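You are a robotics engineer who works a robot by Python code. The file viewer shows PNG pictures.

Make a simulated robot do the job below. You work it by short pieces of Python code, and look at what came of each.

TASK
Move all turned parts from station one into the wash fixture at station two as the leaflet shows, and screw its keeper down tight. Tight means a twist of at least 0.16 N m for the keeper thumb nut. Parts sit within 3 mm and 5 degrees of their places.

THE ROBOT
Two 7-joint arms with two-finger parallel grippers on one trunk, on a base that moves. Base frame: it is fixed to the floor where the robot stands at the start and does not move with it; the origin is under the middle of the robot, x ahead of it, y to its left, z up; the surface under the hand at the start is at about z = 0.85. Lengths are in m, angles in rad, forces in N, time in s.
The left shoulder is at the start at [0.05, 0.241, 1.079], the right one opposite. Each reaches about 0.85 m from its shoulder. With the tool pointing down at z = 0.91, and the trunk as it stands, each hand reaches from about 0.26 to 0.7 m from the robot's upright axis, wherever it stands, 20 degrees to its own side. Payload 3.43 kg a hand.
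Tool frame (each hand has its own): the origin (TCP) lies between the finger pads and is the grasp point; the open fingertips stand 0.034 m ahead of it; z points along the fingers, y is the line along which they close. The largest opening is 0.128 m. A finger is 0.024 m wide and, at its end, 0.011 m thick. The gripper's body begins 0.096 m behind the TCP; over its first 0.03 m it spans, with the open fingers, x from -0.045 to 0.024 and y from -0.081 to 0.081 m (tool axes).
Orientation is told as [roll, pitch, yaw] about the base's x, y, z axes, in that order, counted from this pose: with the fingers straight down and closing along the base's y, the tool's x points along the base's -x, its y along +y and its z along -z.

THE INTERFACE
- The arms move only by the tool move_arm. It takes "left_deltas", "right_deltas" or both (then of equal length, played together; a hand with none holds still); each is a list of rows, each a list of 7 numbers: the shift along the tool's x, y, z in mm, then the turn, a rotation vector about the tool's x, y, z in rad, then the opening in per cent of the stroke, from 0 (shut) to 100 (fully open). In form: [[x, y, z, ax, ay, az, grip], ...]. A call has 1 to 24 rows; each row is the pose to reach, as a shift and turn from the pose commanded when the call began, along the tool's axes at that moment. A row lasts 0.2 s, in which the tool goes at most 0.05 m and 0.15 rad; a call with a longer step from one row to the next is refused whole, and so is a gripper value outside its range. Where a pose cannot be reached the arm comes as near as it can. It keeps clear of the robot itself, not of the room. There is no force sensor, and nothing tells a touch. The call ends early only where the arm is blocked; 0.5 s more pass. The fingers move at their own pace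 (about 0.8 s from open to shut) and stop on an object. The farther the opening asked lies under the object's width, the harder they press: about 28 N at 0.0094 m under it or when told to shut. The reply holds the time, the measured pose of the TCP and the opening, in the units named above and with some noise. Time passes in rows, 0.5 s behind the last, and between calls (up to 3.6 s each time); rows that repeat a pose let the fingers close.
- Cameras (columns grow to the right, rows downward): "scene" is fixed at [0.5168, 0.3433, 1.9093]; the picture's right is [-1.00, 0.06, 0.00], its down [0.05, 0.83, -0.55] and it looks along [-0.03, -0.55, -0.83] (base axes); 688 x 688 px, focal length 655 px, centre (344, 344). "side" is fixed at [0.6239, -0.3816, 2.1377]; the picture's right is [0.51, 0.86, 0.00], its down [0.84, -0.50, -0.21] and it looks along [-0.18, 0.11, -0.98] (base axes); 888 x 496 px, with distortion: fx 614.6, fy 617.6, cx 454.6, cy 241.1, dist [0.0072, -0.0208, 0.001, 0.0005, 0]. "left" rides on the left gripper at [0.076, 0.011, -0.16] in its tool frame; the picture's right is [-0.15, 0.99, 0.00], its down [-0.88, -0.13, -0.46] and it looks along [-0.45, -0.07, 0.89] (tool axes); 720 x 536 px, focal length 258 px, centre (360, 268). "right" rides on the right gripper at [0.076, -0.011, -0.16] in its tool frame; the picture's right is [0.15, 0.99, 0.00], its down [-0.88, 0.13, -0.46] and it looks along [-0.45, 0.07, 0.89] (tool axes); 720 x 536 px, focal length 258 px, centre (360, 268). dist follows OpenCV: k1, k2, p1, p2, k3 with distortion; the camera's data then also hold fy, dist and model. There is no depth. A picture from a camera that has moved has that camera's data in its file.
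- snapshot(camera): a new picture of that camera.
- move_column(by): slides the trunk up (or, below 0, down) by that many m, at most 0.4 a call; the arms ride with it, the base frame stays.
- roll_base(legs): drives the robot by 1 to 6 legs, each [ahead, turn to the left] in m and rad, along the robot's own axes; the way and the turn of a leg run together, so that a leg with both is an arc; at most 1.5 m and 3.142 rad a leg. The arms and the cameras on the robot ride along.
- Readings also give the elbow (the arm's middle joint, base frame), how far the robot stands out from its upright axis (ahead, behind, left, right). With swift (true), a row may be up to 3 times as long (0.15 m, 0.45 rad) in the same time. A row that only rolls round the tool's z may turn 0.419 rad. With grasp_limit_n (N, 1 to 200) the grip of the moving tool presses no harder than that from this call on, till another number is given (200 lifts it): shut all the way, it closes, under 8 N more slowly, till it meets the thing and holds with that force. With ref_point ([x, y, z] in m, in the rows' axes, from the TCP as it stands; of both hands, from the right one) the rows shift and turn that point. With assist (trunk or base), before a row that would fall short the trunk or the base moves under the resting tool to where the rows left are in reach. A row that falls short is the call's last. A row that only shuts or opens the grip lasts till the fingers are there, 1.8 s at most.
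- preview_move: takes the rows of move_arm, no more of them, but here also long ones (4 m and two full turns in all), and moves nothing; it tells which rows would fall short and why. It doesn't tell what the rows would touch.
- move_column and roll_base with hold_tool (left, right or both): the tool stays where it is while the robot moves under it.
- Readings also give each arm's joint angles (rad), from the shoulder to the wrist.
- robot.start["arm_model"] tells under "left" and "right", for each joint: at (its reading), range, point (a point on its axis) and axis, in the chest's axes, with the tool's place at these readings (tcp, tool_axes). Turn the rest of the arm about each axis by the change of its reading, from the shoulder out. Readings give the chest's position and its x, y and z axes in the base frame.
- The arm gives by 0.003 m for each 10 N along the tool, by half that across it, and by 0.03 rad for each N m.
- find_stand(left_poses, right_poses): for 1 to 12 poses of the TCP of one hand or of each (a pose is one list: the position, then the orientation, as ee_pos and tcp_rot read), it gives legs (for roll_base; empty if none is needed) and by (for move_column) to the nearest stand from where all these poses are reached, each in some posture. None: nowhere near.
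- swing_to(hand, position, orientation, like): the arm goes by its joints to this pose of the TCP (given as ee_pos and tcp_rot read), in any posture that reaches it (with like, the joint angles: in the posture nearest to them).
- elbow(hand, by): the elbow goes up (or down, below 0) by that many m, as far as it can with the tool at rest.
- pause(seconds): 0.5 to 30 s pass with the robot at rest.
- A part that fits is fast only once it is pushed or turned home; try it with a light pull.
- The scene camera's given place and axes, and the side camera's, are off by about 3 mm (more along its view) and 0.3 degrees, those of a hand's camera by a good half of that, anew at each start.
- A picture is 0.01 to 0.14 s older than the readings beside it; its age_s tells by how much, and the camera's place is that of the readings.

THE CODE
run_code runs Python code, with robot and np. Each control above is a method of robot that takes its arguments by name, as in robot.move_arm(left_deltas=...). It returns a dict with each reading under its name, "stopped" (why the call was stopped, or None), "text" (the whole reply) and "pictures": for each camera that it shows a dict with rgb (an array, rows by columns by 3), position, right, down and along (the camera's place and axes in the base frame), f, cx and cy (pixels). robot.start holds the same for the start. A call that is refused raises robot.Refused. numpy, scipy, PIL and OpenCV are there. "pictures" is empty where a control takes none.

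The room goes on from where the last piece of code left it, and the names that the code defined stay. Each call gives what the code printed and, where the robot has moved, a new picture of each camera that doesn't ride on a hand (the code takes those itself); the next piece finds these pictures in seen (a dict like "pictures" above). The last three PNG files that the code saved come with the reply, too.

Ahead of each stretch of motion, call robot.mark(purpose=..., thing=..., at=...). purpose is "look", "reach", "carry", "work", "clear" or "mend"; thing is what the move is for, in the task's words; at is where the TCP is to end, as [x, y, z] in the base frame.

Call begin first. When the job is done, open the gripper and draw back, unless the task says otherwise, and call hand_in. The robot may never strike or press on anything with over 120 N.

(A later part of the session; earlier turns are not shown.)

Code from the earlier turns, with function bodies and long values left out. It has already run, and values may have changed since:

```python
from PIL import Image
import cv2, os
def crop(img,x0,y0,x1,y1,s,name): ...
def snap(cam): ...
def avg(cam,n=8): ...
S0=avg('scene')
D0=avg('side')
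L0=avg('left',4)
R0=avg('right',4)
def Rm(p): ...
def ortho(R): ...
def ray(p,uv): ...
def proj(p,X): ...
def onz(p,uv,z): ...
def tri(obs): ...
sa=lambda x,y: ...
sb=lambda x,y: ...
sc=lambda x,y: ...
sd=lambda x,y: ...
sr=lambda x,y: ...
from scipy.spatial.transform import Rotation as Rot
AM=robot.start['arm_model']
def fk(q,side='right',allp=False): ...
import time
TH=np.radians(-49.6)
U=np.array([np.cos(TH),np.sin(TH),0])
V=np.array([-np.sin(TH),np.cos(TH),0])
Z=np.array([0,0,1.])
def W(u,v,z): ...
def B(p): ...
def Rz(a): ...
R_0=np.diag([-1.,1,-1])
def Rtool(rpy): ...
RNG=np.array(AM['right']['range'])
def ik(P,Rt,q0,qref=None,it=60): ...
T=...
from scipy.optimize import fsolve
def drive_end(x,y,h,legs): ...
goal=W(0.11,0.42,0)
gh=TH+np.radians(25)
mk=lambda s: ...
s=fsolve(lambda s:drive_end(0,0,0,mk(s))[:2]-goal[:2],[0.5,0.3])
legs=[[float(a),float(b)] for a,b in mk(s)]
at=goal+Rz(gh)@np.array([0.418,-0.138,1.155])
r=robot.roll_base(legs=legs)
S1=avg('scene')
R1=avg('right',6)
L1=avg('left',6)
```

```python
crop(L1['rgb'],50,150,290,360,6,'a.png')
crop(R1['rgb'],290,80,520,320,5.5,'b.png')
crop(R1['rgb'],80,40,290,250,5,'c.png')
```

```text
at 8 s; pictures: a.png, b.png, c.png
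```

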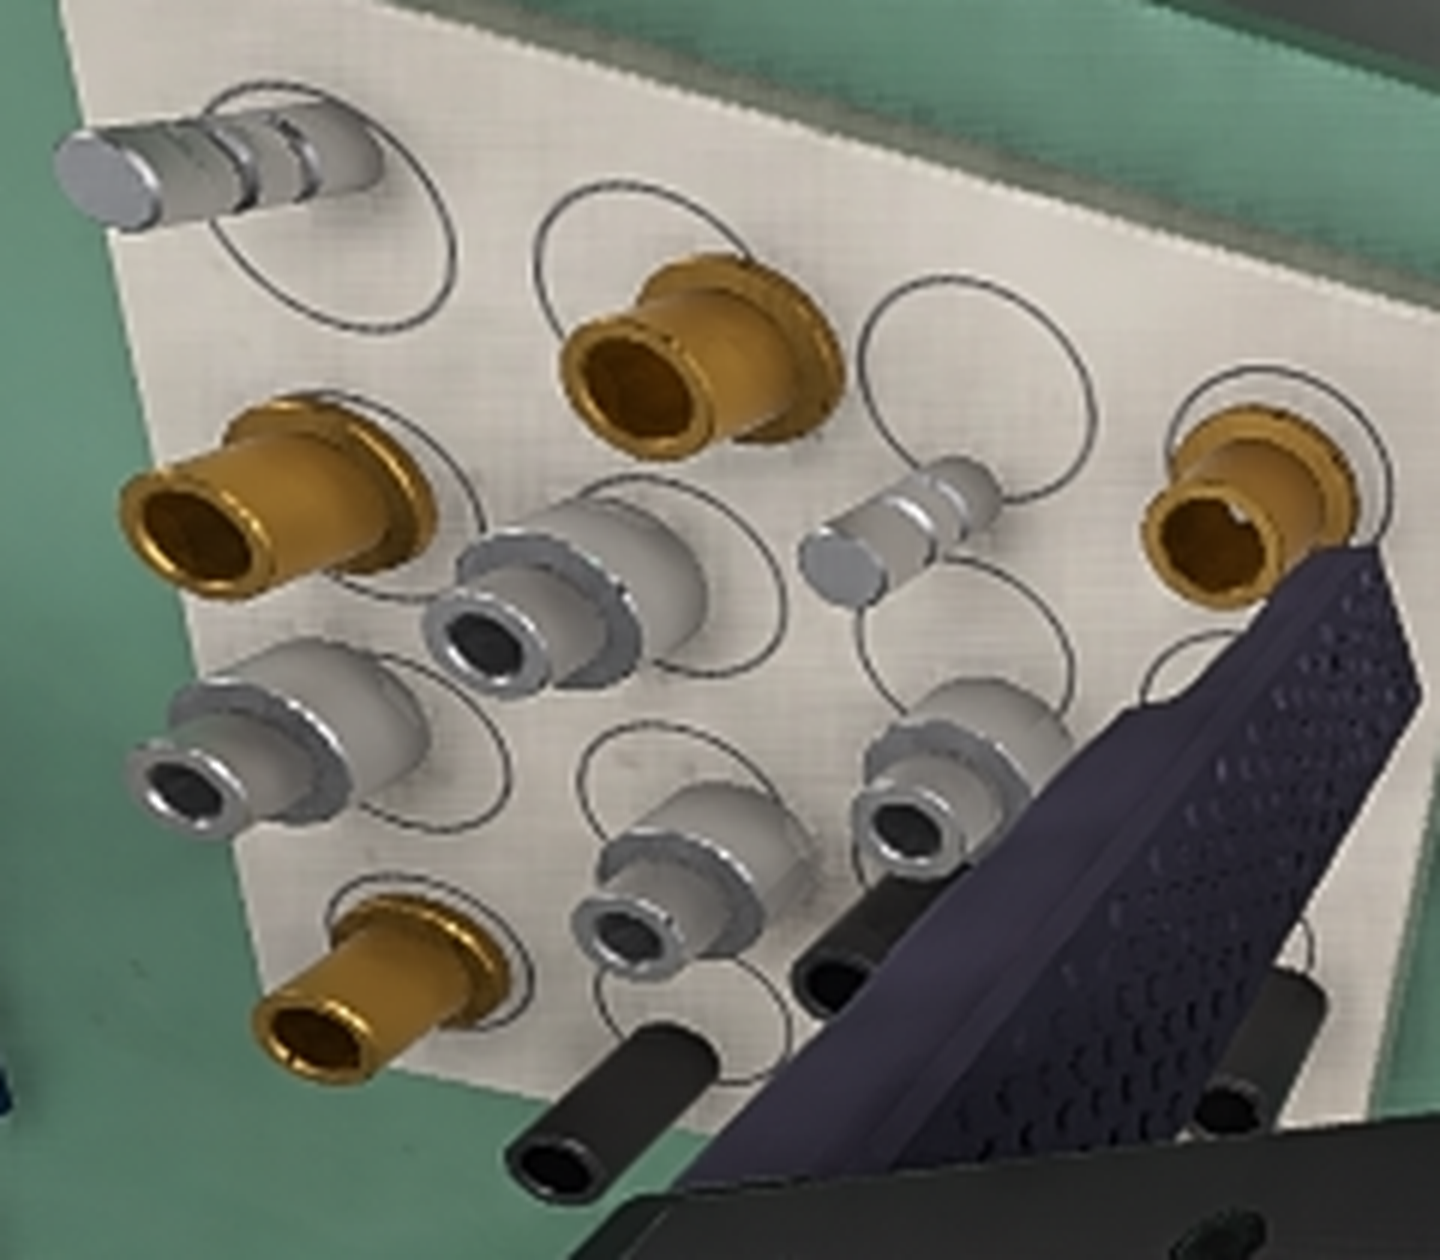

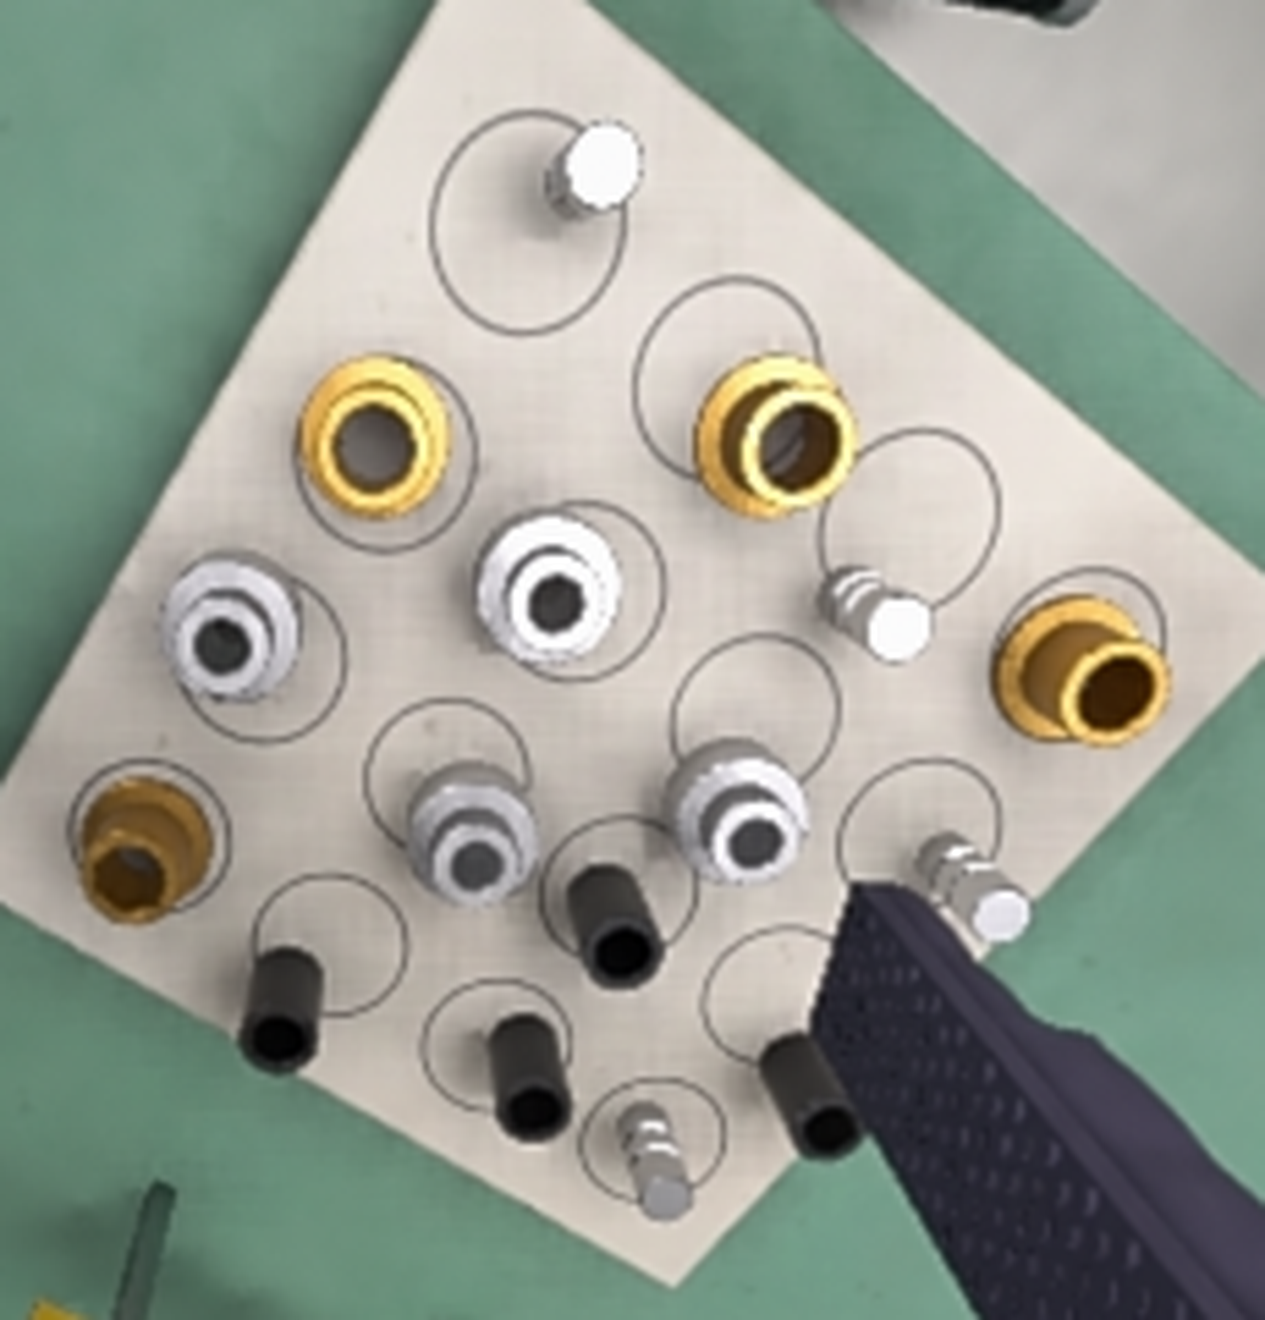

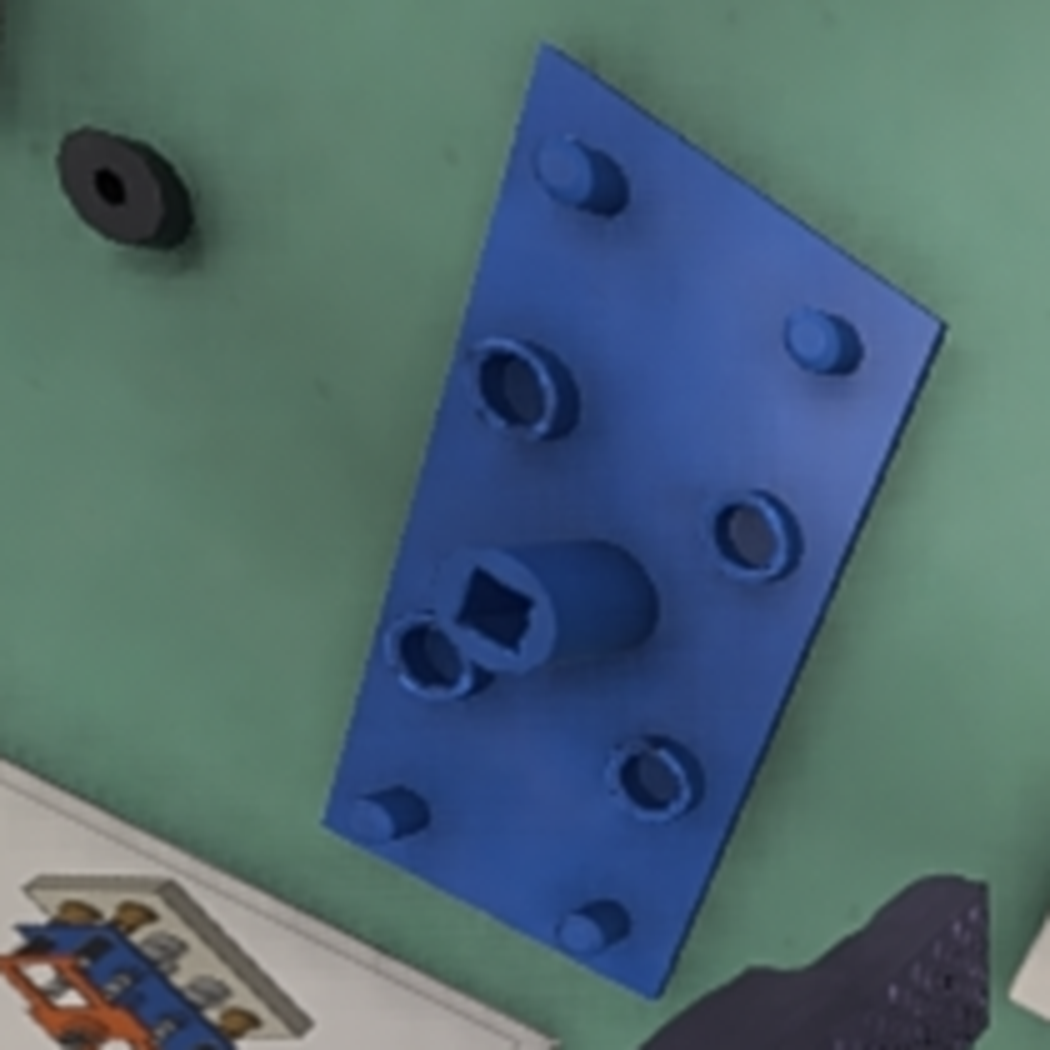

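```python
from scipy.ndimage import map_coordinates, gaussian_filter1d
RB=Rz(TH)  # bench->base
rv=lambda v:Rot.from_rotvec(v).as_matrix()
SH={'tray':dict(hu=.15,hv=.15,t=.025,p=.066,r=.025),
 'alu':dict(r1=.0195,h1=.025,r2=.0125,h2=.044,rb=.0075),
 'brass':dict(r1=.021,h1=.006,r2=.015,h2=.04,rb=.0105),
 'blk':dict(r=.012,h=.05,rb=.008),'pin':dict(r=.009,h=.054),
 'fix':dict(hu=.084,hv=.15,t=.025,a=.036,b1=.053,b2=.107,r1=.0065,r2=.0098,ph=.022,rp=.016,hp=.052,sq=.009,hs=.145,rs=.004,ht=.165),
 'deck':dict(hu=.059,hv=.13,t=.004,a=.036,b1=.045,b2=.107,rc=.013,rci=.01,hc=.012,rg=.007,hg=.02,rh=.016,hh=.062,sq=.0095),
 'keeper':dict(hu=.058,hv=.13,t=.004,cv=.03,a0=.027,a1=.045,e=.012,rh=.016,hh=.022,sq=.0095),
 'nut':dict(r=.014,h=.012,rb=.004)}
def prims(t,s):
    # ('cyl',cx,cy,r,z0,z1,flags) ('circ',cx,cy,r,z,kind) ('box',cx,cy,hx,hy,z0,z1,flags)
    g=lambda k:s[k]
    if t=='tray':
        return [('box',0,0,g('hu'),g('hv'),-g('t'),0,'t')]+[('circ',(i-1.5)*g('p'),(j-1.5)*g('p'),g('r'),0,1) for i in range(4) for j in range(4)]
    if t in('alu','brass'):
        return [('cyl',0,0,g('r1'),0,g('h1'),'tbs'),('cyl',0,0,g('r2'),g('h1'),g('h2'),'ts'),('circ',0,0,g('rb'),g('h2'),0)]
    if t in('blk','nut'): return [('cyl',0,0,g('r'),0,g('h'),'tbs'),('circ',0,0,g('rb'),g('h'),0)]
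    if t=='pin': return [('cyl',0,0,g('r'),0,g('h'),'tbs')]
    if t=='fix':
        o=[('box',0,0,g('hu'),g('hv'),-g('t'),0,'t')]
        for i in(-1,1):
            for j in(-1,1):
                o+=[('cyl',i*g('a'),j*g('b1'),g('r1'),0,g('ph')-.003,'Tbs'),('cyl',i*g('a'),j*g('b2'),g('r2'),0,g('ph')-.003,'Tbs')]
        return o+[('cyl',0,0,g('rp'),0,g('hp'),'tbs'),('box',0,0,g('sq'),g('sq'),g('hp'),g('hs'),'Tv'),('cyl',0,0,g('rs'),g('hs'),g('ht'),'ts')]
    if t=='deck':
        o=[('box',0,0,g('hu'),g('hv'),0,g('t'),'tb')]
        for i in(-1,1):
            for j in(-1,1):
                o+=[('cyl',i*g('a'),j*g('b1'),g('rc'),g('t'),g('hc'),'tbs'),('circ',i*g('a'),j*g('b1'),g('rci'),g('hc'),0),('cyl',i*g('a'),j*g('b2'),g('rg'),g('t'),g('hg'),'Tbs')]
        return o+[('cyl',0,0,g('rh'),g('t'),g('hh'),'tbs'),('box',0,0,g('sq'),g('sq'),g('hh')-.001,g('hh'),'t')]
    if t=='keeper':
        o=[('box',0,0,g('hu'),g('cv'),0,g('t'),'tb')]
        for i in(-1,1):
            o+=[('box',i*(g('a0')+g('a1'))/2,0,(g('a1')-g('a0'))/2,g('hv')-g('e')/2,0,g('t')-.0004,'tbL'),('box',0,i*(g('hv')-g('e')/2),g('hu'),g('e')/2,0,g('t'),'tb')]
        return o+[('cyl',0,0,g('rh'),g('t'),g('hh'),'tbs'),('box',0,0,g('sq'),g('sq'),g('hh')-.001,g('hh'),'t')]
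def gen(t,s,s0,cl,dens):
    X=[];T=[];K=[]
    def line(p,q,p0,q0):
        p,q,p0,q0=map(np.array,(p,q,p0,q0)); L=np.linalg.norm(q0-p0); n=int(min(30,L/dens))
        if n<1: return
        a=((np.arange(n)+.5)/n)[:,None]*.9+.05; X.append(p+(q-p)*a);T.append(np.tile((q0-p0)/L,(n,1)));K.append(np.zeros(n))
    def circ(cx,cy,r,z,r0,k=0,half=None):
        n=int(np.clip(2*np.pi*r0/dens,8,48)); a=np.arange(n)*2*np.pi/n
        if half is not None: a=a[np.cos(a)*half[0]+np.sin(a)*half[1]<0]
        n=len(a)
        X.append(np.c_[cx+r*np.cos(a),cy+r*np.sin(a),np.full(n,z)]);T.append(np.c_[-np.sin(a),np.cos(a),np.zeros(n)]);K.append(np.full(n,k))
    for p,p0 in zip(prims(t,s),prims(t,s0)):
        if p[0]=='circ': circ(*p[1:5],p0[3],p[5])
        elif p[0]=='cyl':
            _,cx,cy,r,z0,z1,f=p; d=cl[:2]-np.array(p0[1:3]); D=np.linalg.norm(d)
            if 't' in f: circ(cx,cy,r,z1,p0[3])
            if 'T' in f and D<0.35*(cl[2]-z1 if 0 else cl[2]-p0[5]): circ(cx,cy,r,z1,p0[3],half=d)
            if 'b' in f: circ(cx,cy,r,z0,p0[3])
            if 's' in f and D>p0[3]*1.5:
                for sg in(-1,1):
                    a=np.arctan2(d[1],d[0])+sg*np.arccos(p0[3]/D); c,sn=np.cos(a),np.sin(a)
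                    ff=D/np.linalg.norm([D,cl[2]])
                    if (p0[5]-p0[4])*ff>dens*.7:
                        line((cx+r*c,cy+r*sn,z0),(cx+r*c,cy+r*sn,z1),(0,0,0),(0,0,max((p0[5]-p0[4])*ff,dens*1.01)))
        else:
            f=p[7]; cs=lambda p,z:[(p[1]+a*p[3],p[2]+b*p[4],z) for a,b in((1,1),(1,-1),(-1,-1),(-1,1))]
            for key,zi in(('t',6),('b',5)):
                if key in f:
                    c=cs(p,p[zi]);c0=cs(p0,p0[zi])
                    for i in range(4):
                        if 'L' in f and i%2: continue
                        line(c[i],c[(i+1)%4],c0[i],c0[(i+1)%4])
            if 'v' in f:
                c0=np.array(cs(p0,0))[:,:2]-cl[:2]; m=c0.mean(0); an=np.arctan2(m[0]*c0[:,1]-m[1]*c0[:,0],c0@m)
                for i in(an.argmin(),an.argmax()): line(cs(p,p[5])[i],cs(p,p[6])[i],cs(p0,p0[5])[i],cs(p0,p0[6])[i])
    return np.vstack(X),np.vstack(T),np.concatenate(K)
def hits(X,c,pr,e=.0004):
    d=c-X; t0=np.full(len(X),1e-4); t1=np.ones(len(X))
    def slab(k,lo,hi):
        nonlocal t0,t1
        dd=np.where(np.abs(d[:,k])<1e-12,1e-12,d[:,k]); a=(lo-X[:,k])/dd;b=(hi-X[:,k])/dd
        t0=np.maximum(t0,np.minimum(a,b));t1=np.minimum(t1,np.maximum(a,b))
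    if pr[0]=='box':
        slab(0,pr[1]-pr[3]+e,pr[1]+pr[3]-e);slab(1,pr[2]-pr[4]+e,pr[2]+pr[4]-e);slab(2,pr[5],pr[6]-e/2)
    elif pr[0]=='cyl':
        slab(2,pr[4],pr[5]-e/2); o=X[:,:2]-np.array(pr[1:3]); a=(d[:,:2]**2).sum(1)+1e-15;b=(o*d[:,:2]).sum(1);cc=(o*o).sum(1)-(pr[3]-e)**2
        D=b*b-a*cc; s=np.sqrt(np.maximum(D,0)); t0=np.maximum(t0,(-b-s)/a);t1=np.minimum(t1,np.where(D>0,(-b+s)/a,-1))
    else: return np.zeros(len(X),bool)
    return t0<t1
OB={}
def addob(n,t,u,v,z,yaw=0.): OB[n]=dict(t=t,p=np.array([u,v,z,0,0,yaw],float))
CAMERR={k:np.zeros(6) for k in('scene','side','left','right')}
MOUNT={}
for k,sg in(('right',-1),('left',1)):
    ph=0.1465*-sg; ti=0.4735
    r_=np.array([np.sin(ph),np.cos(ph),0]); h_=np.array([-np.cos(ph),np.sin(ph),0])
    MOUNT[k]=(np.array([.076,.011*sg,-.16]),np.array([r_,h_*np.cos(ti)-Z*np.sin(ti),h_*np.sin(ti)+Z*np.cos(ti)]))
def mkview(p,cam,obs,opening=.128,use=None,mask=None):
    return dict(cam=cam,img=p['rgb'].astype(np.float32),pos=RB.T@np.array(p['position']),R=ortho(Rm(p))@RB,f=p['f'],fy=p.get('fy',p['f']),cx=p['cx']-(.5 if cam!='side' else 0),cy=p['cy']-(.5 if cam!='side' else 0),dist=p.get('dist'),obs=list(obs),use=list(use if use is not None else obs),e=np.zeros(6),open=opening,mask=mask)
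def toolpose(v,e=None):
    m,M=MOUNT[v['cam']]; Rt=v['R'].T@M; P=v['pos']-Rt@m
    e=v['e'] if e is None else e
    return P+e[:3],rv(e[3:])@Rt
def campose(v,ce=None,e=None):
    ce=CAMERR[v['cam']] if ce is None else ce
    if v['cam'] in MOUNT:
        P,Rt=toolpose(v,e); m,M=MOUNT[v['cam']]
        return P+Rt@(m+ce[:3]),rv(ce[3:])@M@Rt.T
    return v['pos']+ce[:3],rv(ce[3:])@v['R']
def pj(v,X,cp=None):
    pos,R=campose(v) if cp is None else cp
    c=(np.atleast_2d(X)-pos)@R.T; z=np.maximum(c[:,2],1e-3); x=c[:,0]/z;y=c[:,1]/z; d=v['dist']
    if d is not None:
        r2=x*x+y*y; k=1+d[0]*r2+d[1]*r2**2
        x,y=x*k+2*d[2]*x*y+d[3]*(r2+2*x*x), y*k+d[2]*(r2+2*y*y)+2*d[3]*x*y
    return np.c_[v['f']*x+v['cx'],v['fy']*y+v['cy']]
def oR(p): return rv([p[3],p[4],0])@Rz(p[5])
def handsolids(op):
    o=[('box',-.0105,0,.037,.085,-.15,-.094,'')]
    for s in(-1,1): o+=[('box',0,s*(op/2+.0055),.0135,.0075,-.1,.036,''),('box',0,s*(op/2+.011),.015,.012,-.1,.008,'')]
    return o
def samples(v,n,step=2.5):
    o=OB[n]; s0=SH[o['t']]; pos,Rc=campose(v); R=oR(o['p']); cl=R.T@(pos-o['p'][:3])
    dens=step*np.linalg.norm(cl)/v['f']
    X,T,K=gen(o['t'],s0,s0,cl,dens); Xw=X@R.T+o['p'][:3]
    uv=pj(v,Xw); H,Wd=v['img'].shape[:2]
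    ok=(uv[:,0]>5)&(uv[:,0]<Wd-6)&(uv[:,1]>5)&(uv[:,1]<H-6)&((Xw-pos)@Rc[2]>.03)
    if v['mask'] is not None: ok&=~v['mask'][np.clip(uv[:,1],0,H-1).astype(int),np.clip(uv[:,0],0,Wd-1).astype(int)]
    if ok.any():
        for m in v['obs']:
            q=OB[m]; Rq=oR(q['p']); Xl=(Xw-q['p'][:3])@Rq; c=Rq.T@(pos-q['p'][:3])
            for pr in prims(q['t'],SH[q['t']]):
                if pr[0]!='circ': ok&=~hits(Xl,c,pr,.0004 if (m==n or q['t'] in('tray','fix','deck','keeper')) else -dens*.5)
        if v['cam'] in MOUNT:
            P,Rt=toolpose(v); Xl=(Xw-P)@Rt; c=Rt.T@(pos-P)
            for pr in handsolids(v['open']): ok&=~hits(Xl,c,pr,0)
    t2=pj(v,Xw+1e-4*T@R.T)-uv; nr=np.c_[t2[:,1],-t2[:,0]]; nr/=np.linalg.norm(nr,axis=1)[:,None]+1e-12
    return dict(X=X,K=K,ok=ok,uv=uv,n=nr,cl=cl,dens=dens)
def measure(v,n,w):
    S=samples(v,n); i=np.where(S['ok'])[0]
    if len(i)<4: return None
    uv=S['uv'][i];nr=S['n'][i];K=S['K'][i]; d=np.arange(-w-2,w+2.01,.25); tg=np.c_[-nr[:,1],nr[:,0]]
    pr=0
    for k in(-.7,0,.7):
        Q=uv[:,None]+nr[:,None]*d[None,:,None]+k*tg[:,None]
        pr=pr+np.stack([map_coordinates(v['img'][...,c],[Q[...,1],Q[...,0]],order=1,mode='nearest') for c in range(3)],-1)/3
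    g=np.linalg.norm(gaussian_filter1d(pr,2,axis=1,order=1),axis=2)*4/np.sqrt(pr.mean(2)/128+.1)
    g2=gaussian_filter1d(pr.mean(2),2.6,axis=1,order=2)*16*1.7
    g=np.where(K[:,None]==1,g2,g)
    pk=np.zeros_like(g,bool); pk[:,1:-1]=(g[:,1:-1]>=g[:,:-2])&(g[:,1:-1]>g[:,2:]); pk&=np.abs(d)<=w
    sc=np.where(pk,g*np.exp(-.5*(d/(w*.6))**2),0); j=np.clip(sc.argmax(1),1,len(d)-2); a=np.arange(len(j))
    y0,y1,y2=g[a,j-1],g[a,j],g[a,j+1]; off=d[j]+.25*np.clip((y0-y2)/(2*(y0-2*y1+y2)-1e-9),-1,1)
    good=(sc.max(1)>0)&(y1>7)
    if good.sum()<4: return None
    return dict(v=v,n=n,i=i[good],m=(uv+nr*off[:,None])[good],nr=nr[good],w=np.minimum(y1[good]/30,1),cl=S['cl'],dens=S['dens'],X=S['X'][i[good]])
def overlay(v,box,s,name,obs=None):
    x0,y0,x1,y1=box; x0=max(x0,0);y0=max(y0,0); im=v['img'][y0:y1,x0:x1].astype(np.uint8)
    im=cv2.resize(im,None,fx=s,fy=s,interpolation=cv2.INTER_CUBIC)
    for n in (v['use'] if obs is None else obs):
        S=samples(v,n)
        for p in S['uv'][S['ok']]: cv2.circle(im,(int(((p[0]-x0+.5)*s-.5)*16),int(((p[1]-y0+.5)*s-.5)*16)),20,(255,0,0),-1,cv2.LINE_AA,4)
    Image.fromarray(im).save(name)
def adjust(views,free_ob,free_sh,free_cam,free_view,ws=(3,2,1.5),verbose=True,only=None,esig=(.0005,.001)):
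    # free_ob: name -> sigma(6) (0 = fixed); prior about the value on entry
    idx={};x0=[];sg=[]
    def reg(key,val,sig):
        idx[key]=len(x0);x0.append(val);sg.append(sig)
    for n,sig in free_ob.items():
        for k in range(6):
            if sig[k]>0: reg(('o',n,k),OB[n]['p'][k],sig[k])
    for t in free_sh:
        for k in SH[t]: reg(('s',t,k),SH[t][k],.002)
    for c in free_cam:
        for k in range(6): reg(('c',c,k),0,(.0017 if k<3 else .003)*(1 if c in MOUNT else 2))
    for vi,v in enumerate(views):
        if v['cam'] in MOUNT and (free_view is True or (free_view and any(v is q for q in free_view))):
            for k in range(6): reg(('v',vi,k),0,esig[0] if k<3 else esig[1])
    x0=np.array(x0);sg=np.array(sg)
    def ref(key):
        return {'o':lambda:OB[key[1]]['p'],'s':lambda:SH[key[1]],'c':lambda:CAMERR[key[1]],'v':lambda:views[key[1]]['e']}[key[0]]()
    for w in ws:
        Ms=[]
        for vi,v in enumerate(views):
            for n in v['use']:
                if only is not None and n not in only: continue
                m=measure(v,n,w)
                if m is None: continue
                t=OB[n]['t']; m['vi']=vi; m['s0']=dict(SH[t]); m['A']={}
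                if t in free_sh:
                    for k in SH[t]:
                        s=dict(SH[t]); s[k]+=1e-4; m['A'][k]=(gen(t,s,SH[t],m['cl'],m['dens'])[0][m['i']]-m['X'])/1e-4
                Ms.append(m)
        for it in range(3):
            H=np.diag(1/sg**2); b=-(np.array([ref(k)[k[2]] for k in idx])-x0)/sg**2; allr=[]
            cps={}
            for vi,v in enumerate(views):
                l=[]
                for k in range(6):
                    dd=np.eye(6)[k]*1e-6
                    if ('c',v['cam'],k) in idx: l.append((idx['c',v['cam'],k],campose(v,ce=CAMERR[v['cam']]+dd)))
                    if ('v',vi,k) in idx: l.append((idx['v',vi,k],campose(v,e=v['e']+dd)))
                cps[vi]=(campose(v),l)
            for m in Ms:
                v=m['v'];o=OB[m['n']];t=o['t'];p=o['p'];cp,l=cps[m['vi']]
                X=m['X']+sum(A*(SH[t][k]-m['s0'][k]) for k,A in m['A'].items()); R=oR(p); Xw=X@R.T+p[:3]
                res=lambda Xw,cp:((pj(v,Xw,cp)-m['m'])*m['nr']).sum(1)
                r0=res(Xw,cp); J=[];I=[]
                for j,c2 in l: J.append(res(Xw,c2)-r0);I.append(j)
                for k in range(6):
                    if ('o',m['n'],k) in idx:
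                        p2=p+np.eye(6)[k]*1e-6; J.append(res(X@oR(p2).T+p2[:3],cp)-r0);I.append(idx['o',m['n'],k])
                for k,A in m['A'].items(): J.append(res(Xw+1e-6*A@R.T,cp)-r0);I.append(idx['s',t,k])
                allr.append(r0); m['r']=r0
                if not J: continue
                J=np.array(J).T/1e-6; wt=m['w']/(1+(r0/(.25*w))**2)/.6**2
                H[np.ix_(I,I)]+=J.T@(J*wt[:,None]); b[I]-=J.T@(wt*r0)
            dx=np.linalg.solve(H,b)
            for k,j in idx.items(): ref(k)[k[2]]+=dx[j]
        if verbose: print('w',w,'n',sum(map(len,allr)),'mad',np.median(np.abs(np.concatenate(allr))).round(3))
    sd=np.sqrt(np.diag(np.linalg.inv(H)))
    return Ms,{k:sd[j] for k,j in idx.items()}
pts={'brass':[(.7623,-.2076),(.6676,-.1037),(.698,.0023),(.7863,.0775)],'alu':[(.7035,-.1571),(.7839,-.1076),(.7177,-.0681),(.7993,-.0277)],
 'blk':[(.8202,-.1795),(.8656,-.1092),(.821,-.0718),(.8994,-.0211)],'pin':[(.9081,-.0762),(.838,.036),(.7475,.0174),(.6231,-.035)]}
for t,l in pts.items():
    for i,p in enumerate(l): addob(t+str(i),t,*B(np.array([*p,.875])))
addob('tray','tray',*B(np.array([.7728,-.0619,.875])))
addob('fix','fix',*B(np.array([.2655,-.491,.875])))
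addob('deck','deck',*B(np.array([.5966,-.3505,.85])),np.pi/2)
addob('keeper','keeper',*B(np.array([.239,-.8206,.85])),np.pi/2)
addob('nut','nut',*B(np.array([.4641,-.4231,.85])))
ALL=list(OB)
vS=mkview(S0,'scene',ALL,use=[n for n in ALL if n not in('fix','keeper')])
mk_=np.zeros((688,688),bool); cv2.fillPoly(mk_.view(np.uint8),[np.array([(300,150),(385,150),(392,215),(470,335),(470,400),(300,400)])],1)
vS1=mkview(S1,'scene',ALL,use=['fix','keeper'],mask=mk_)
vD=mkview(D0,'side',ALL); vR0=mkview(R0,'right',ALL); vL0=mkview(L0,'left',ALL,use=['deck']); vR1=mkview(R1,'right',ALL); vL1=mkview(L1,'left',ALL)
VIEWS=[vS,vS1,vD,vR0,vL0,vR1,vL1]
overlay(vD,(110,170,730,470),2.4,'a.png'); overlay(vR1,(0,0,540,330),2.6,'b.png'); overlay(vS1,(360,120,530,320),5,'c.png')
```

```text
at 8 s; pictures: a.png, b.png, c.png
```

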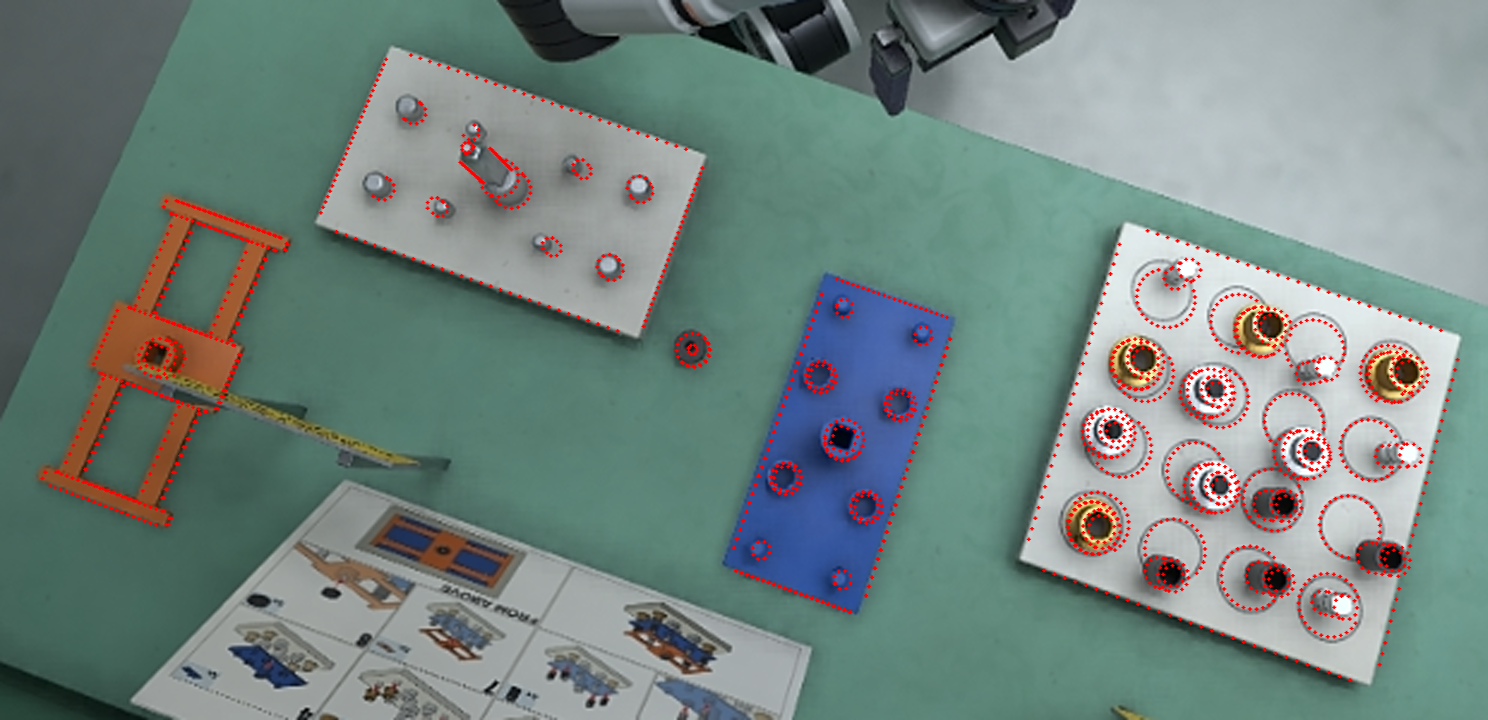

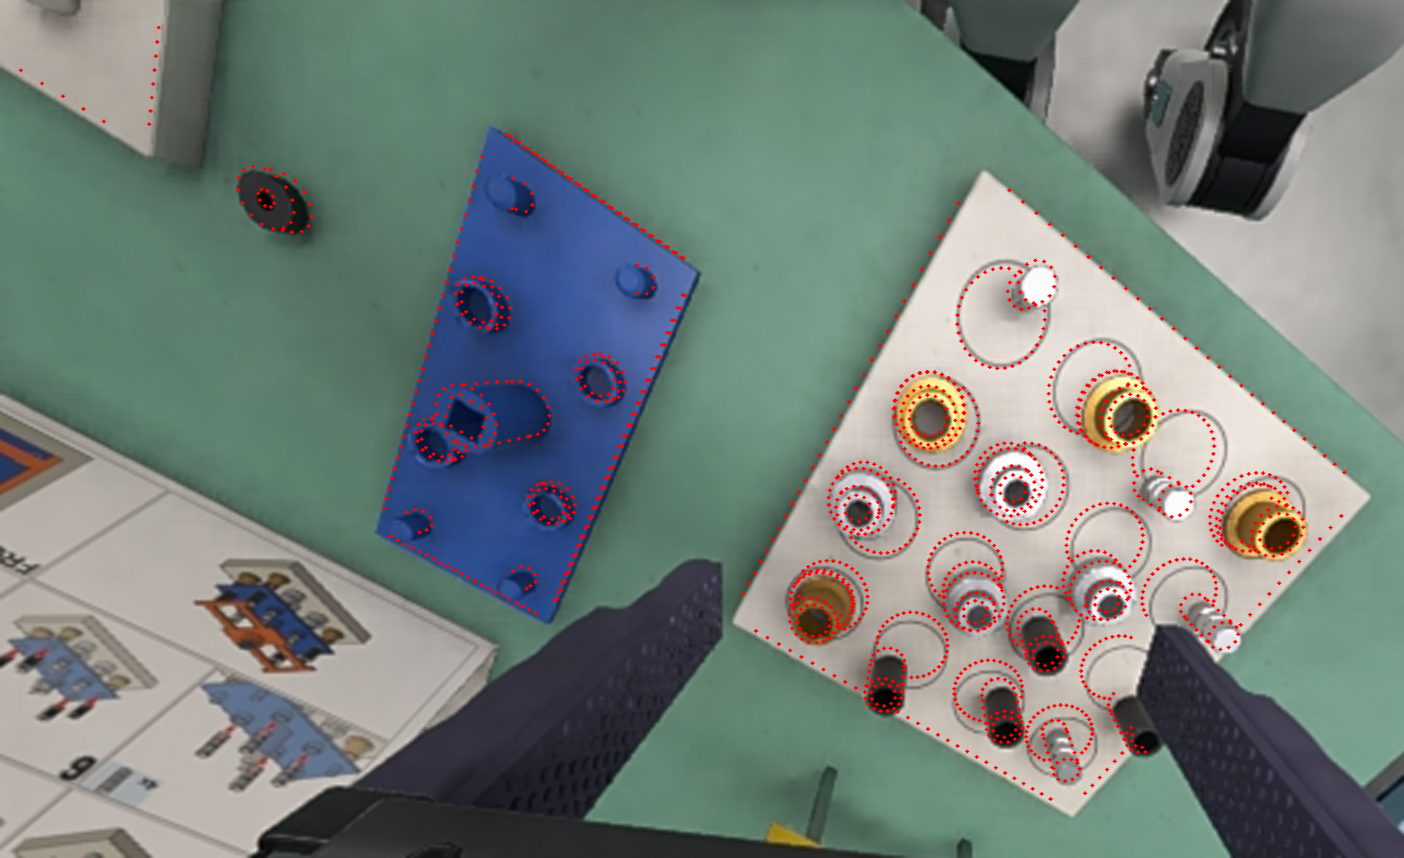

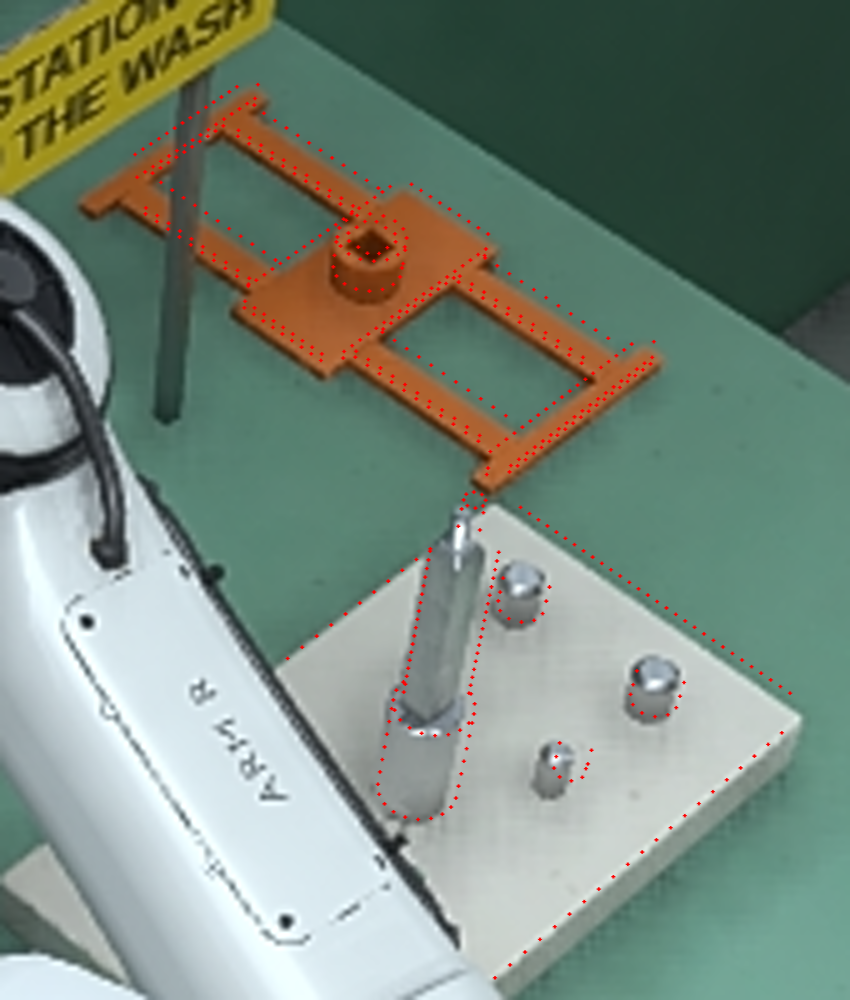

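```python
def adjust(views,free_ob,free_sh=(),free_cam=(),free_view=None,ws=(3,2,1.5),verbose=True,only=None,esig=(.0005,.001),shsig=.002):
    idx={};x0=[];sg=[];keys=[];alias=[]
    def reg(key,val,sig):
        idx[key]=len(x0);x0.append(val);sg.append(sig);keys.append(key)
    for n,sig in free_ob.items():
        for k in range(6):
            if isinstance(sig[k],str): alias.append((('o',n,k),('o',sig[k],k)))
            elif sig[k]>0: reg(('o',n,k),OB[n]['p'][k],sig[k])
    for a,b in alias:
        if b in idx: idx[a]=idx[b]
    for t in free_sh:
        for k in SH[t]: reg(('s',t,k),SH[t][k],shsig)
    for c in free_cam:
        for k in range(6): reg(('c',c,k),0,(.0017 if k<3 else .003)*(1 if c in MOUNT else 2))
    for vi,v in enumerate(views):
        if v['cam'] in MOUNT and (free_view is True or (free_view and any(v is q for q in free_view))):
            for k in range(6): reg(('v',vi,k),0,esig[0] if k<3 else esig[1])
    x0=np.array(x0);sg=np.array(sg)
    def ref(key):
        return {'o':lambda:OB[key[1]]['p'],'s':lambda:SH[key[1]],'c':lambda:CAMERR[key[1]],'v':lambda:views[key[1]]['e']}[key[0]]()
    for w in ws:
        Ms=[]
        for vi,v in enumerate(views):
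            for n in v['use']:
                if only is not None and n not in only: continue
                m=measure(v,n,w)
                if m is None: continue
                t=OB[n]['t']; m['vi']=vi; m['s0']=dict(SH[t]); m['A']={}
                if t in free_sh:
                    for k in SH[t]:
                        s=dict(SH[t]); s[k]+=1e-4; m['A'][k]=(gen(t,s,SH[t],m['cl'],m['dens'])[0][m['i']]-m['X'])/1e-4
                Ms.append(m)
        for it in range(3):
            H=np.diag(1/sg**2); b=-(np.array([ref(k)[k[2]] for k in keys])-x0)/sg**2; allr=[]
            cps={}
            for vi,v in enumerate(views):
                l=[]
                for k in range(6):
                    dd=np.eye(6)[k]*1e-6
                    if ('c',v['cam'],k) in idx: l.append((idx['c',v['cam'],k],campose(v,ce=CAMERR[v['cam']]+dd)))
                    if ('v',vi,k) in idx: l.append((idx['v',vi,k],campose(v,e=v['e']+dd)))
                cps[vi]=(campose(v),l)
            for m in Ms:
                v=m['v'];o=OB[m['n']];t=o['t'];p=o['p'];cp,l=cps[m['vi']]
                X=m['X']+sum(A*(SH[t][k]-m['s0'][k]) for k,A in m['A'].items()); R=oR(p); Xw=X@R.T+p[:3]
                res=lambda Xw,cp:((pj(v,Xw,cp)-m['m'])*m['nr']).sum(1)
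                r0=res(Xw,cp); J=[];I=[]
                for j,c2 in l: J.append(res(Xw,c2)-r0);I.append(j)
                for k in range(6):
                    if ('o',m['n'],k) in idx:
                        p2=p+np.eye(6)[k]*1e-6; J.append(res(X@oR(p2).T+p2[:3],cp)-r0);I.append(idx['o',m['n'],k])
                for k,A in m['A'].items(): J.append(res(Xw+1e-6*A@R.T,cp)-r0);I.append(idx['s',t,k])
                allr.append(r0); m['r']=r0
                if not J: continue
                J=np.array(J).T/1e-6; wt=m['w']/(1+(r0/(.25*w))**2)/.6**2
                H[np.ix_(I,I)]+=J.T@(J*wt[:,None]); b[I]-=J.T@(wt*r0)
            dx=np.linalg.solve(H,b)
            for k,j in idx.items(): ref(k)[k[2]]+=dx[j]
        if verbose: print('w',w,'n',sum(map(len,allr)),'mad',np.median(np.abs(np.concatenate(allr))).round(3))
    sd=np.sqrt(np.diag(np.linalg.inv(H)))
    return Ms,{k:sd[j] for k,j in idx.items()}
SH['fix']['b1']=.047
PARTS=[t+str(i) for t in('alu','brass','pin','blk') for i in range(4)]
FO={n:[.005,.005,'tray',0,0,0] for n in PARTS}
FO.update(tray=[.005,.005,.003,0,0,.02],fix=[.005,.005,'tray',0,0,.02],deck=[.005,.005,0,0,0,.03],keeper=[.005,.005,0,0,0,.03],nut=[.005,.005,0,0,0,0])
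CAMS=['scene','side','left','right']
t0=time.time()
adjust(VIEWS,FO,(),CAMS,True,ws=(5,4),only=['tray','fix','deck'])
adjust(VIEWS,FO,('tray','fix','deck'),CAMS,True,ws=(4,3,3))
Ms,sd=adjust(VIEWS,FO,list(SH),CAMS,True,ws=(3,2,2,1.5,1.5))
def report():
    for t in SH: print(t,{k:round(x*1000,1) for k,x in SH[t].items()})
    for c in CAMERR: print(c,CAMERR[c]*1000)
report()
for v in VIEWS: print(v['cam'],v['e']*1000)
for n in ALL: print(n,OB[n]['p'])
print(time.time()-t0)
overlay(vL1,(50,120,320,360),5,'a.png'); overlay(vR1,(80,30,540,330),3,'b.png'); overlay(vS1,(360,120,530,320),5,'c.png')
```

```text
w 5 n 3844 mad 0.627
w 4 n 3908 mad 0.599
w 4 n 8105 mad 0.387
w 3 n 7869 mad 0.282
w 3 n 7840 mad 0.261
w 3 n 7838 mad 0.21
w 2 n 7839 mad 0.18
w 2 n 7936 mad 0.171
w 1.5 n 7908 mad 0.164
w 1.5 n 7915 mad 0.161
tray {'hu': np.float64(150.3), 'hv': np.float64(150.3), 't': np.float64(25.0), 'p': np.float64(68.3), 'r': np.float64(25.4)}
alu {'r1': np.float64(19.8), 'h1': np.float64(24.1), 'r2': np.float64(12.4), 'h2': np.float64(41.5), 'rb': np.float64(7.3)}
brass {'r1': np.float64(21.0), 'h1': np.float64(0.8), 'r2': np.float64(14.6), 'h2': np.float64(35.3), 'rb': np.float64(10.5)}
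blk {'r': np.float64(11.7), 'h': np.float64(46.7), 'rb': np.float64(8.3)}
pin {'r': np.float64(8.6), 'h': np.float64(50.3)}
fix {'hu': np.float64(85.1), 'hv': np.float64(150.2), 't': np.float64(25.0), 'a': np.float64(36.3), 'b1': np.float64(44.7), 'b2': np.float64(107.4), 'r1': np.float64(6.7), 'r2': np.float64(9.5), 'ph': np.float64(16.7), 'rp': np.float64(14.9), 'hp': np.float64(56.3), 'sq': np.float64(8.0), 'hs': np.float64(145.0), 'rs': np.float64(2.6), 'ht': np.float64(162.3)}
deck {'hu': np.float64(60.2), 'hv': np.float64(130.5), 't': np.float64(6.7), 'a': np.float64(36.2), 'b1': np.float64(45.3), 'b2': np.float64(107.1), 'rc': np.float64(9.7), 'rci': np.float64(9.5), 'hc': np.float64(18.4), 'rg': np.float64(7.7), 'hg': np.float64(17.5), 'rh': np.float64(16.8), 'hh': np.float64(64.7), 'sq': np.float64(8.3)}
keeper {'hu': np.float64(60.3), 'hv': np.float64(130.8), 't': np.float64(0.9), 'cv': np.float64(30.1), 'a0': np.float64(27.1), 'a1': np.float64(45.3), 'e': np.float64(11.8), 'rh': np.float64(16.9), 'hh': np.float64(20.4), 'sq': np.float64(8.2)}
nut {'r': np.float64(13.6), 'h': np.float64(14.2), 'rb': np.float64(3.7)}
scene [ 0.5059 -1.799   3.3446 -0.7926  0.6299  2.9671]
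side [-0.7096  3.2782  2.671   3.4439  1.1979  0.3704]
left [ 1.066   1.2413  0.3777 -1.3871  3.9468  3.6787]
right [-1.1441  0.0261  1.9995 -2.278   2.8132  1.3102]
scene [0. 0. 0. 0. 0. 0.]
scene [0. 0. 0. 0. 0. 0.]
side [0. 0. 0. 0. 0. 0.]
right [-0.2717  0.4342 -0.0337  0.2484  0.0676 -0.0219]
left [-0.0357 -0.1827  0.1245 -0.2523 -0.2502 -0.2944]
right [ 0.1549 -0.4641 -0.1398 -0.68    0.0759  0.0121]
left [-0.0205  0.2095 -0.1572 -0.2974  0.0124  0.4297]
brass0 [0.6539 0.4464 0.8786 0.     0.     0.    ]
brass1 [0.5142 0.4416 0.8786 0.     0.     0.    ]
brass2 [0.453  0.5338 0.8786 0.     0.     0.    ]
brass3 [0.453  0.6499 0.8786 0.     0.     0.    ]
alu0 [0.578  0.4345 0.8786 0.     0.     0.    ]
alu1 [0.5918 0.5286 0.8786 0.     0.     0.    ]
alu2 [0.5189 0.5034 0.8786 0.     0.     0.    ]
alu3 [0.5412 0.5919 0.8786 0.     0.     0.    ]
blk0 [0.6707 0.5093 0.8786 0.     0.     0.    ]
blk1 [0.6474 0.5897 0.8786 0.     0.     0.    ]
blk2 [0.589  0.5799 0.8786 0.     0.     0.    ]
blk3 [0.6011 0.672  0.8786 0.     0.     0.    ]
pin0 [0.6489 0.6433 0.8786 0.     0.     0.    ]
pin1 [0.518  0.6626 0.8786 0.     0.     0.    ]
pin2 [0.4735 0.5818 0.8786 0.     0.     0.    ]
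pin3 [0.4328 0.4522 0.8786 0.     0.     0.    ]
tray [ 0.5507  0.5493  0.8786  0.      0.     -0.0021]
fix [ 0.5492 -0.1131  0.8786  0.      0.     -0.0017]
deck [0.6558 0.2278 0.85   0.     0.     1.569 ]
keeper [ 0.7829 -0.3518  0.85    0.      0.      1.5669]
nut [0.6249 0.0796 0.85   0.     0.     0.    ]
26.31990122795105
at 8 s; pictures: a.png, b.png, c.png
```

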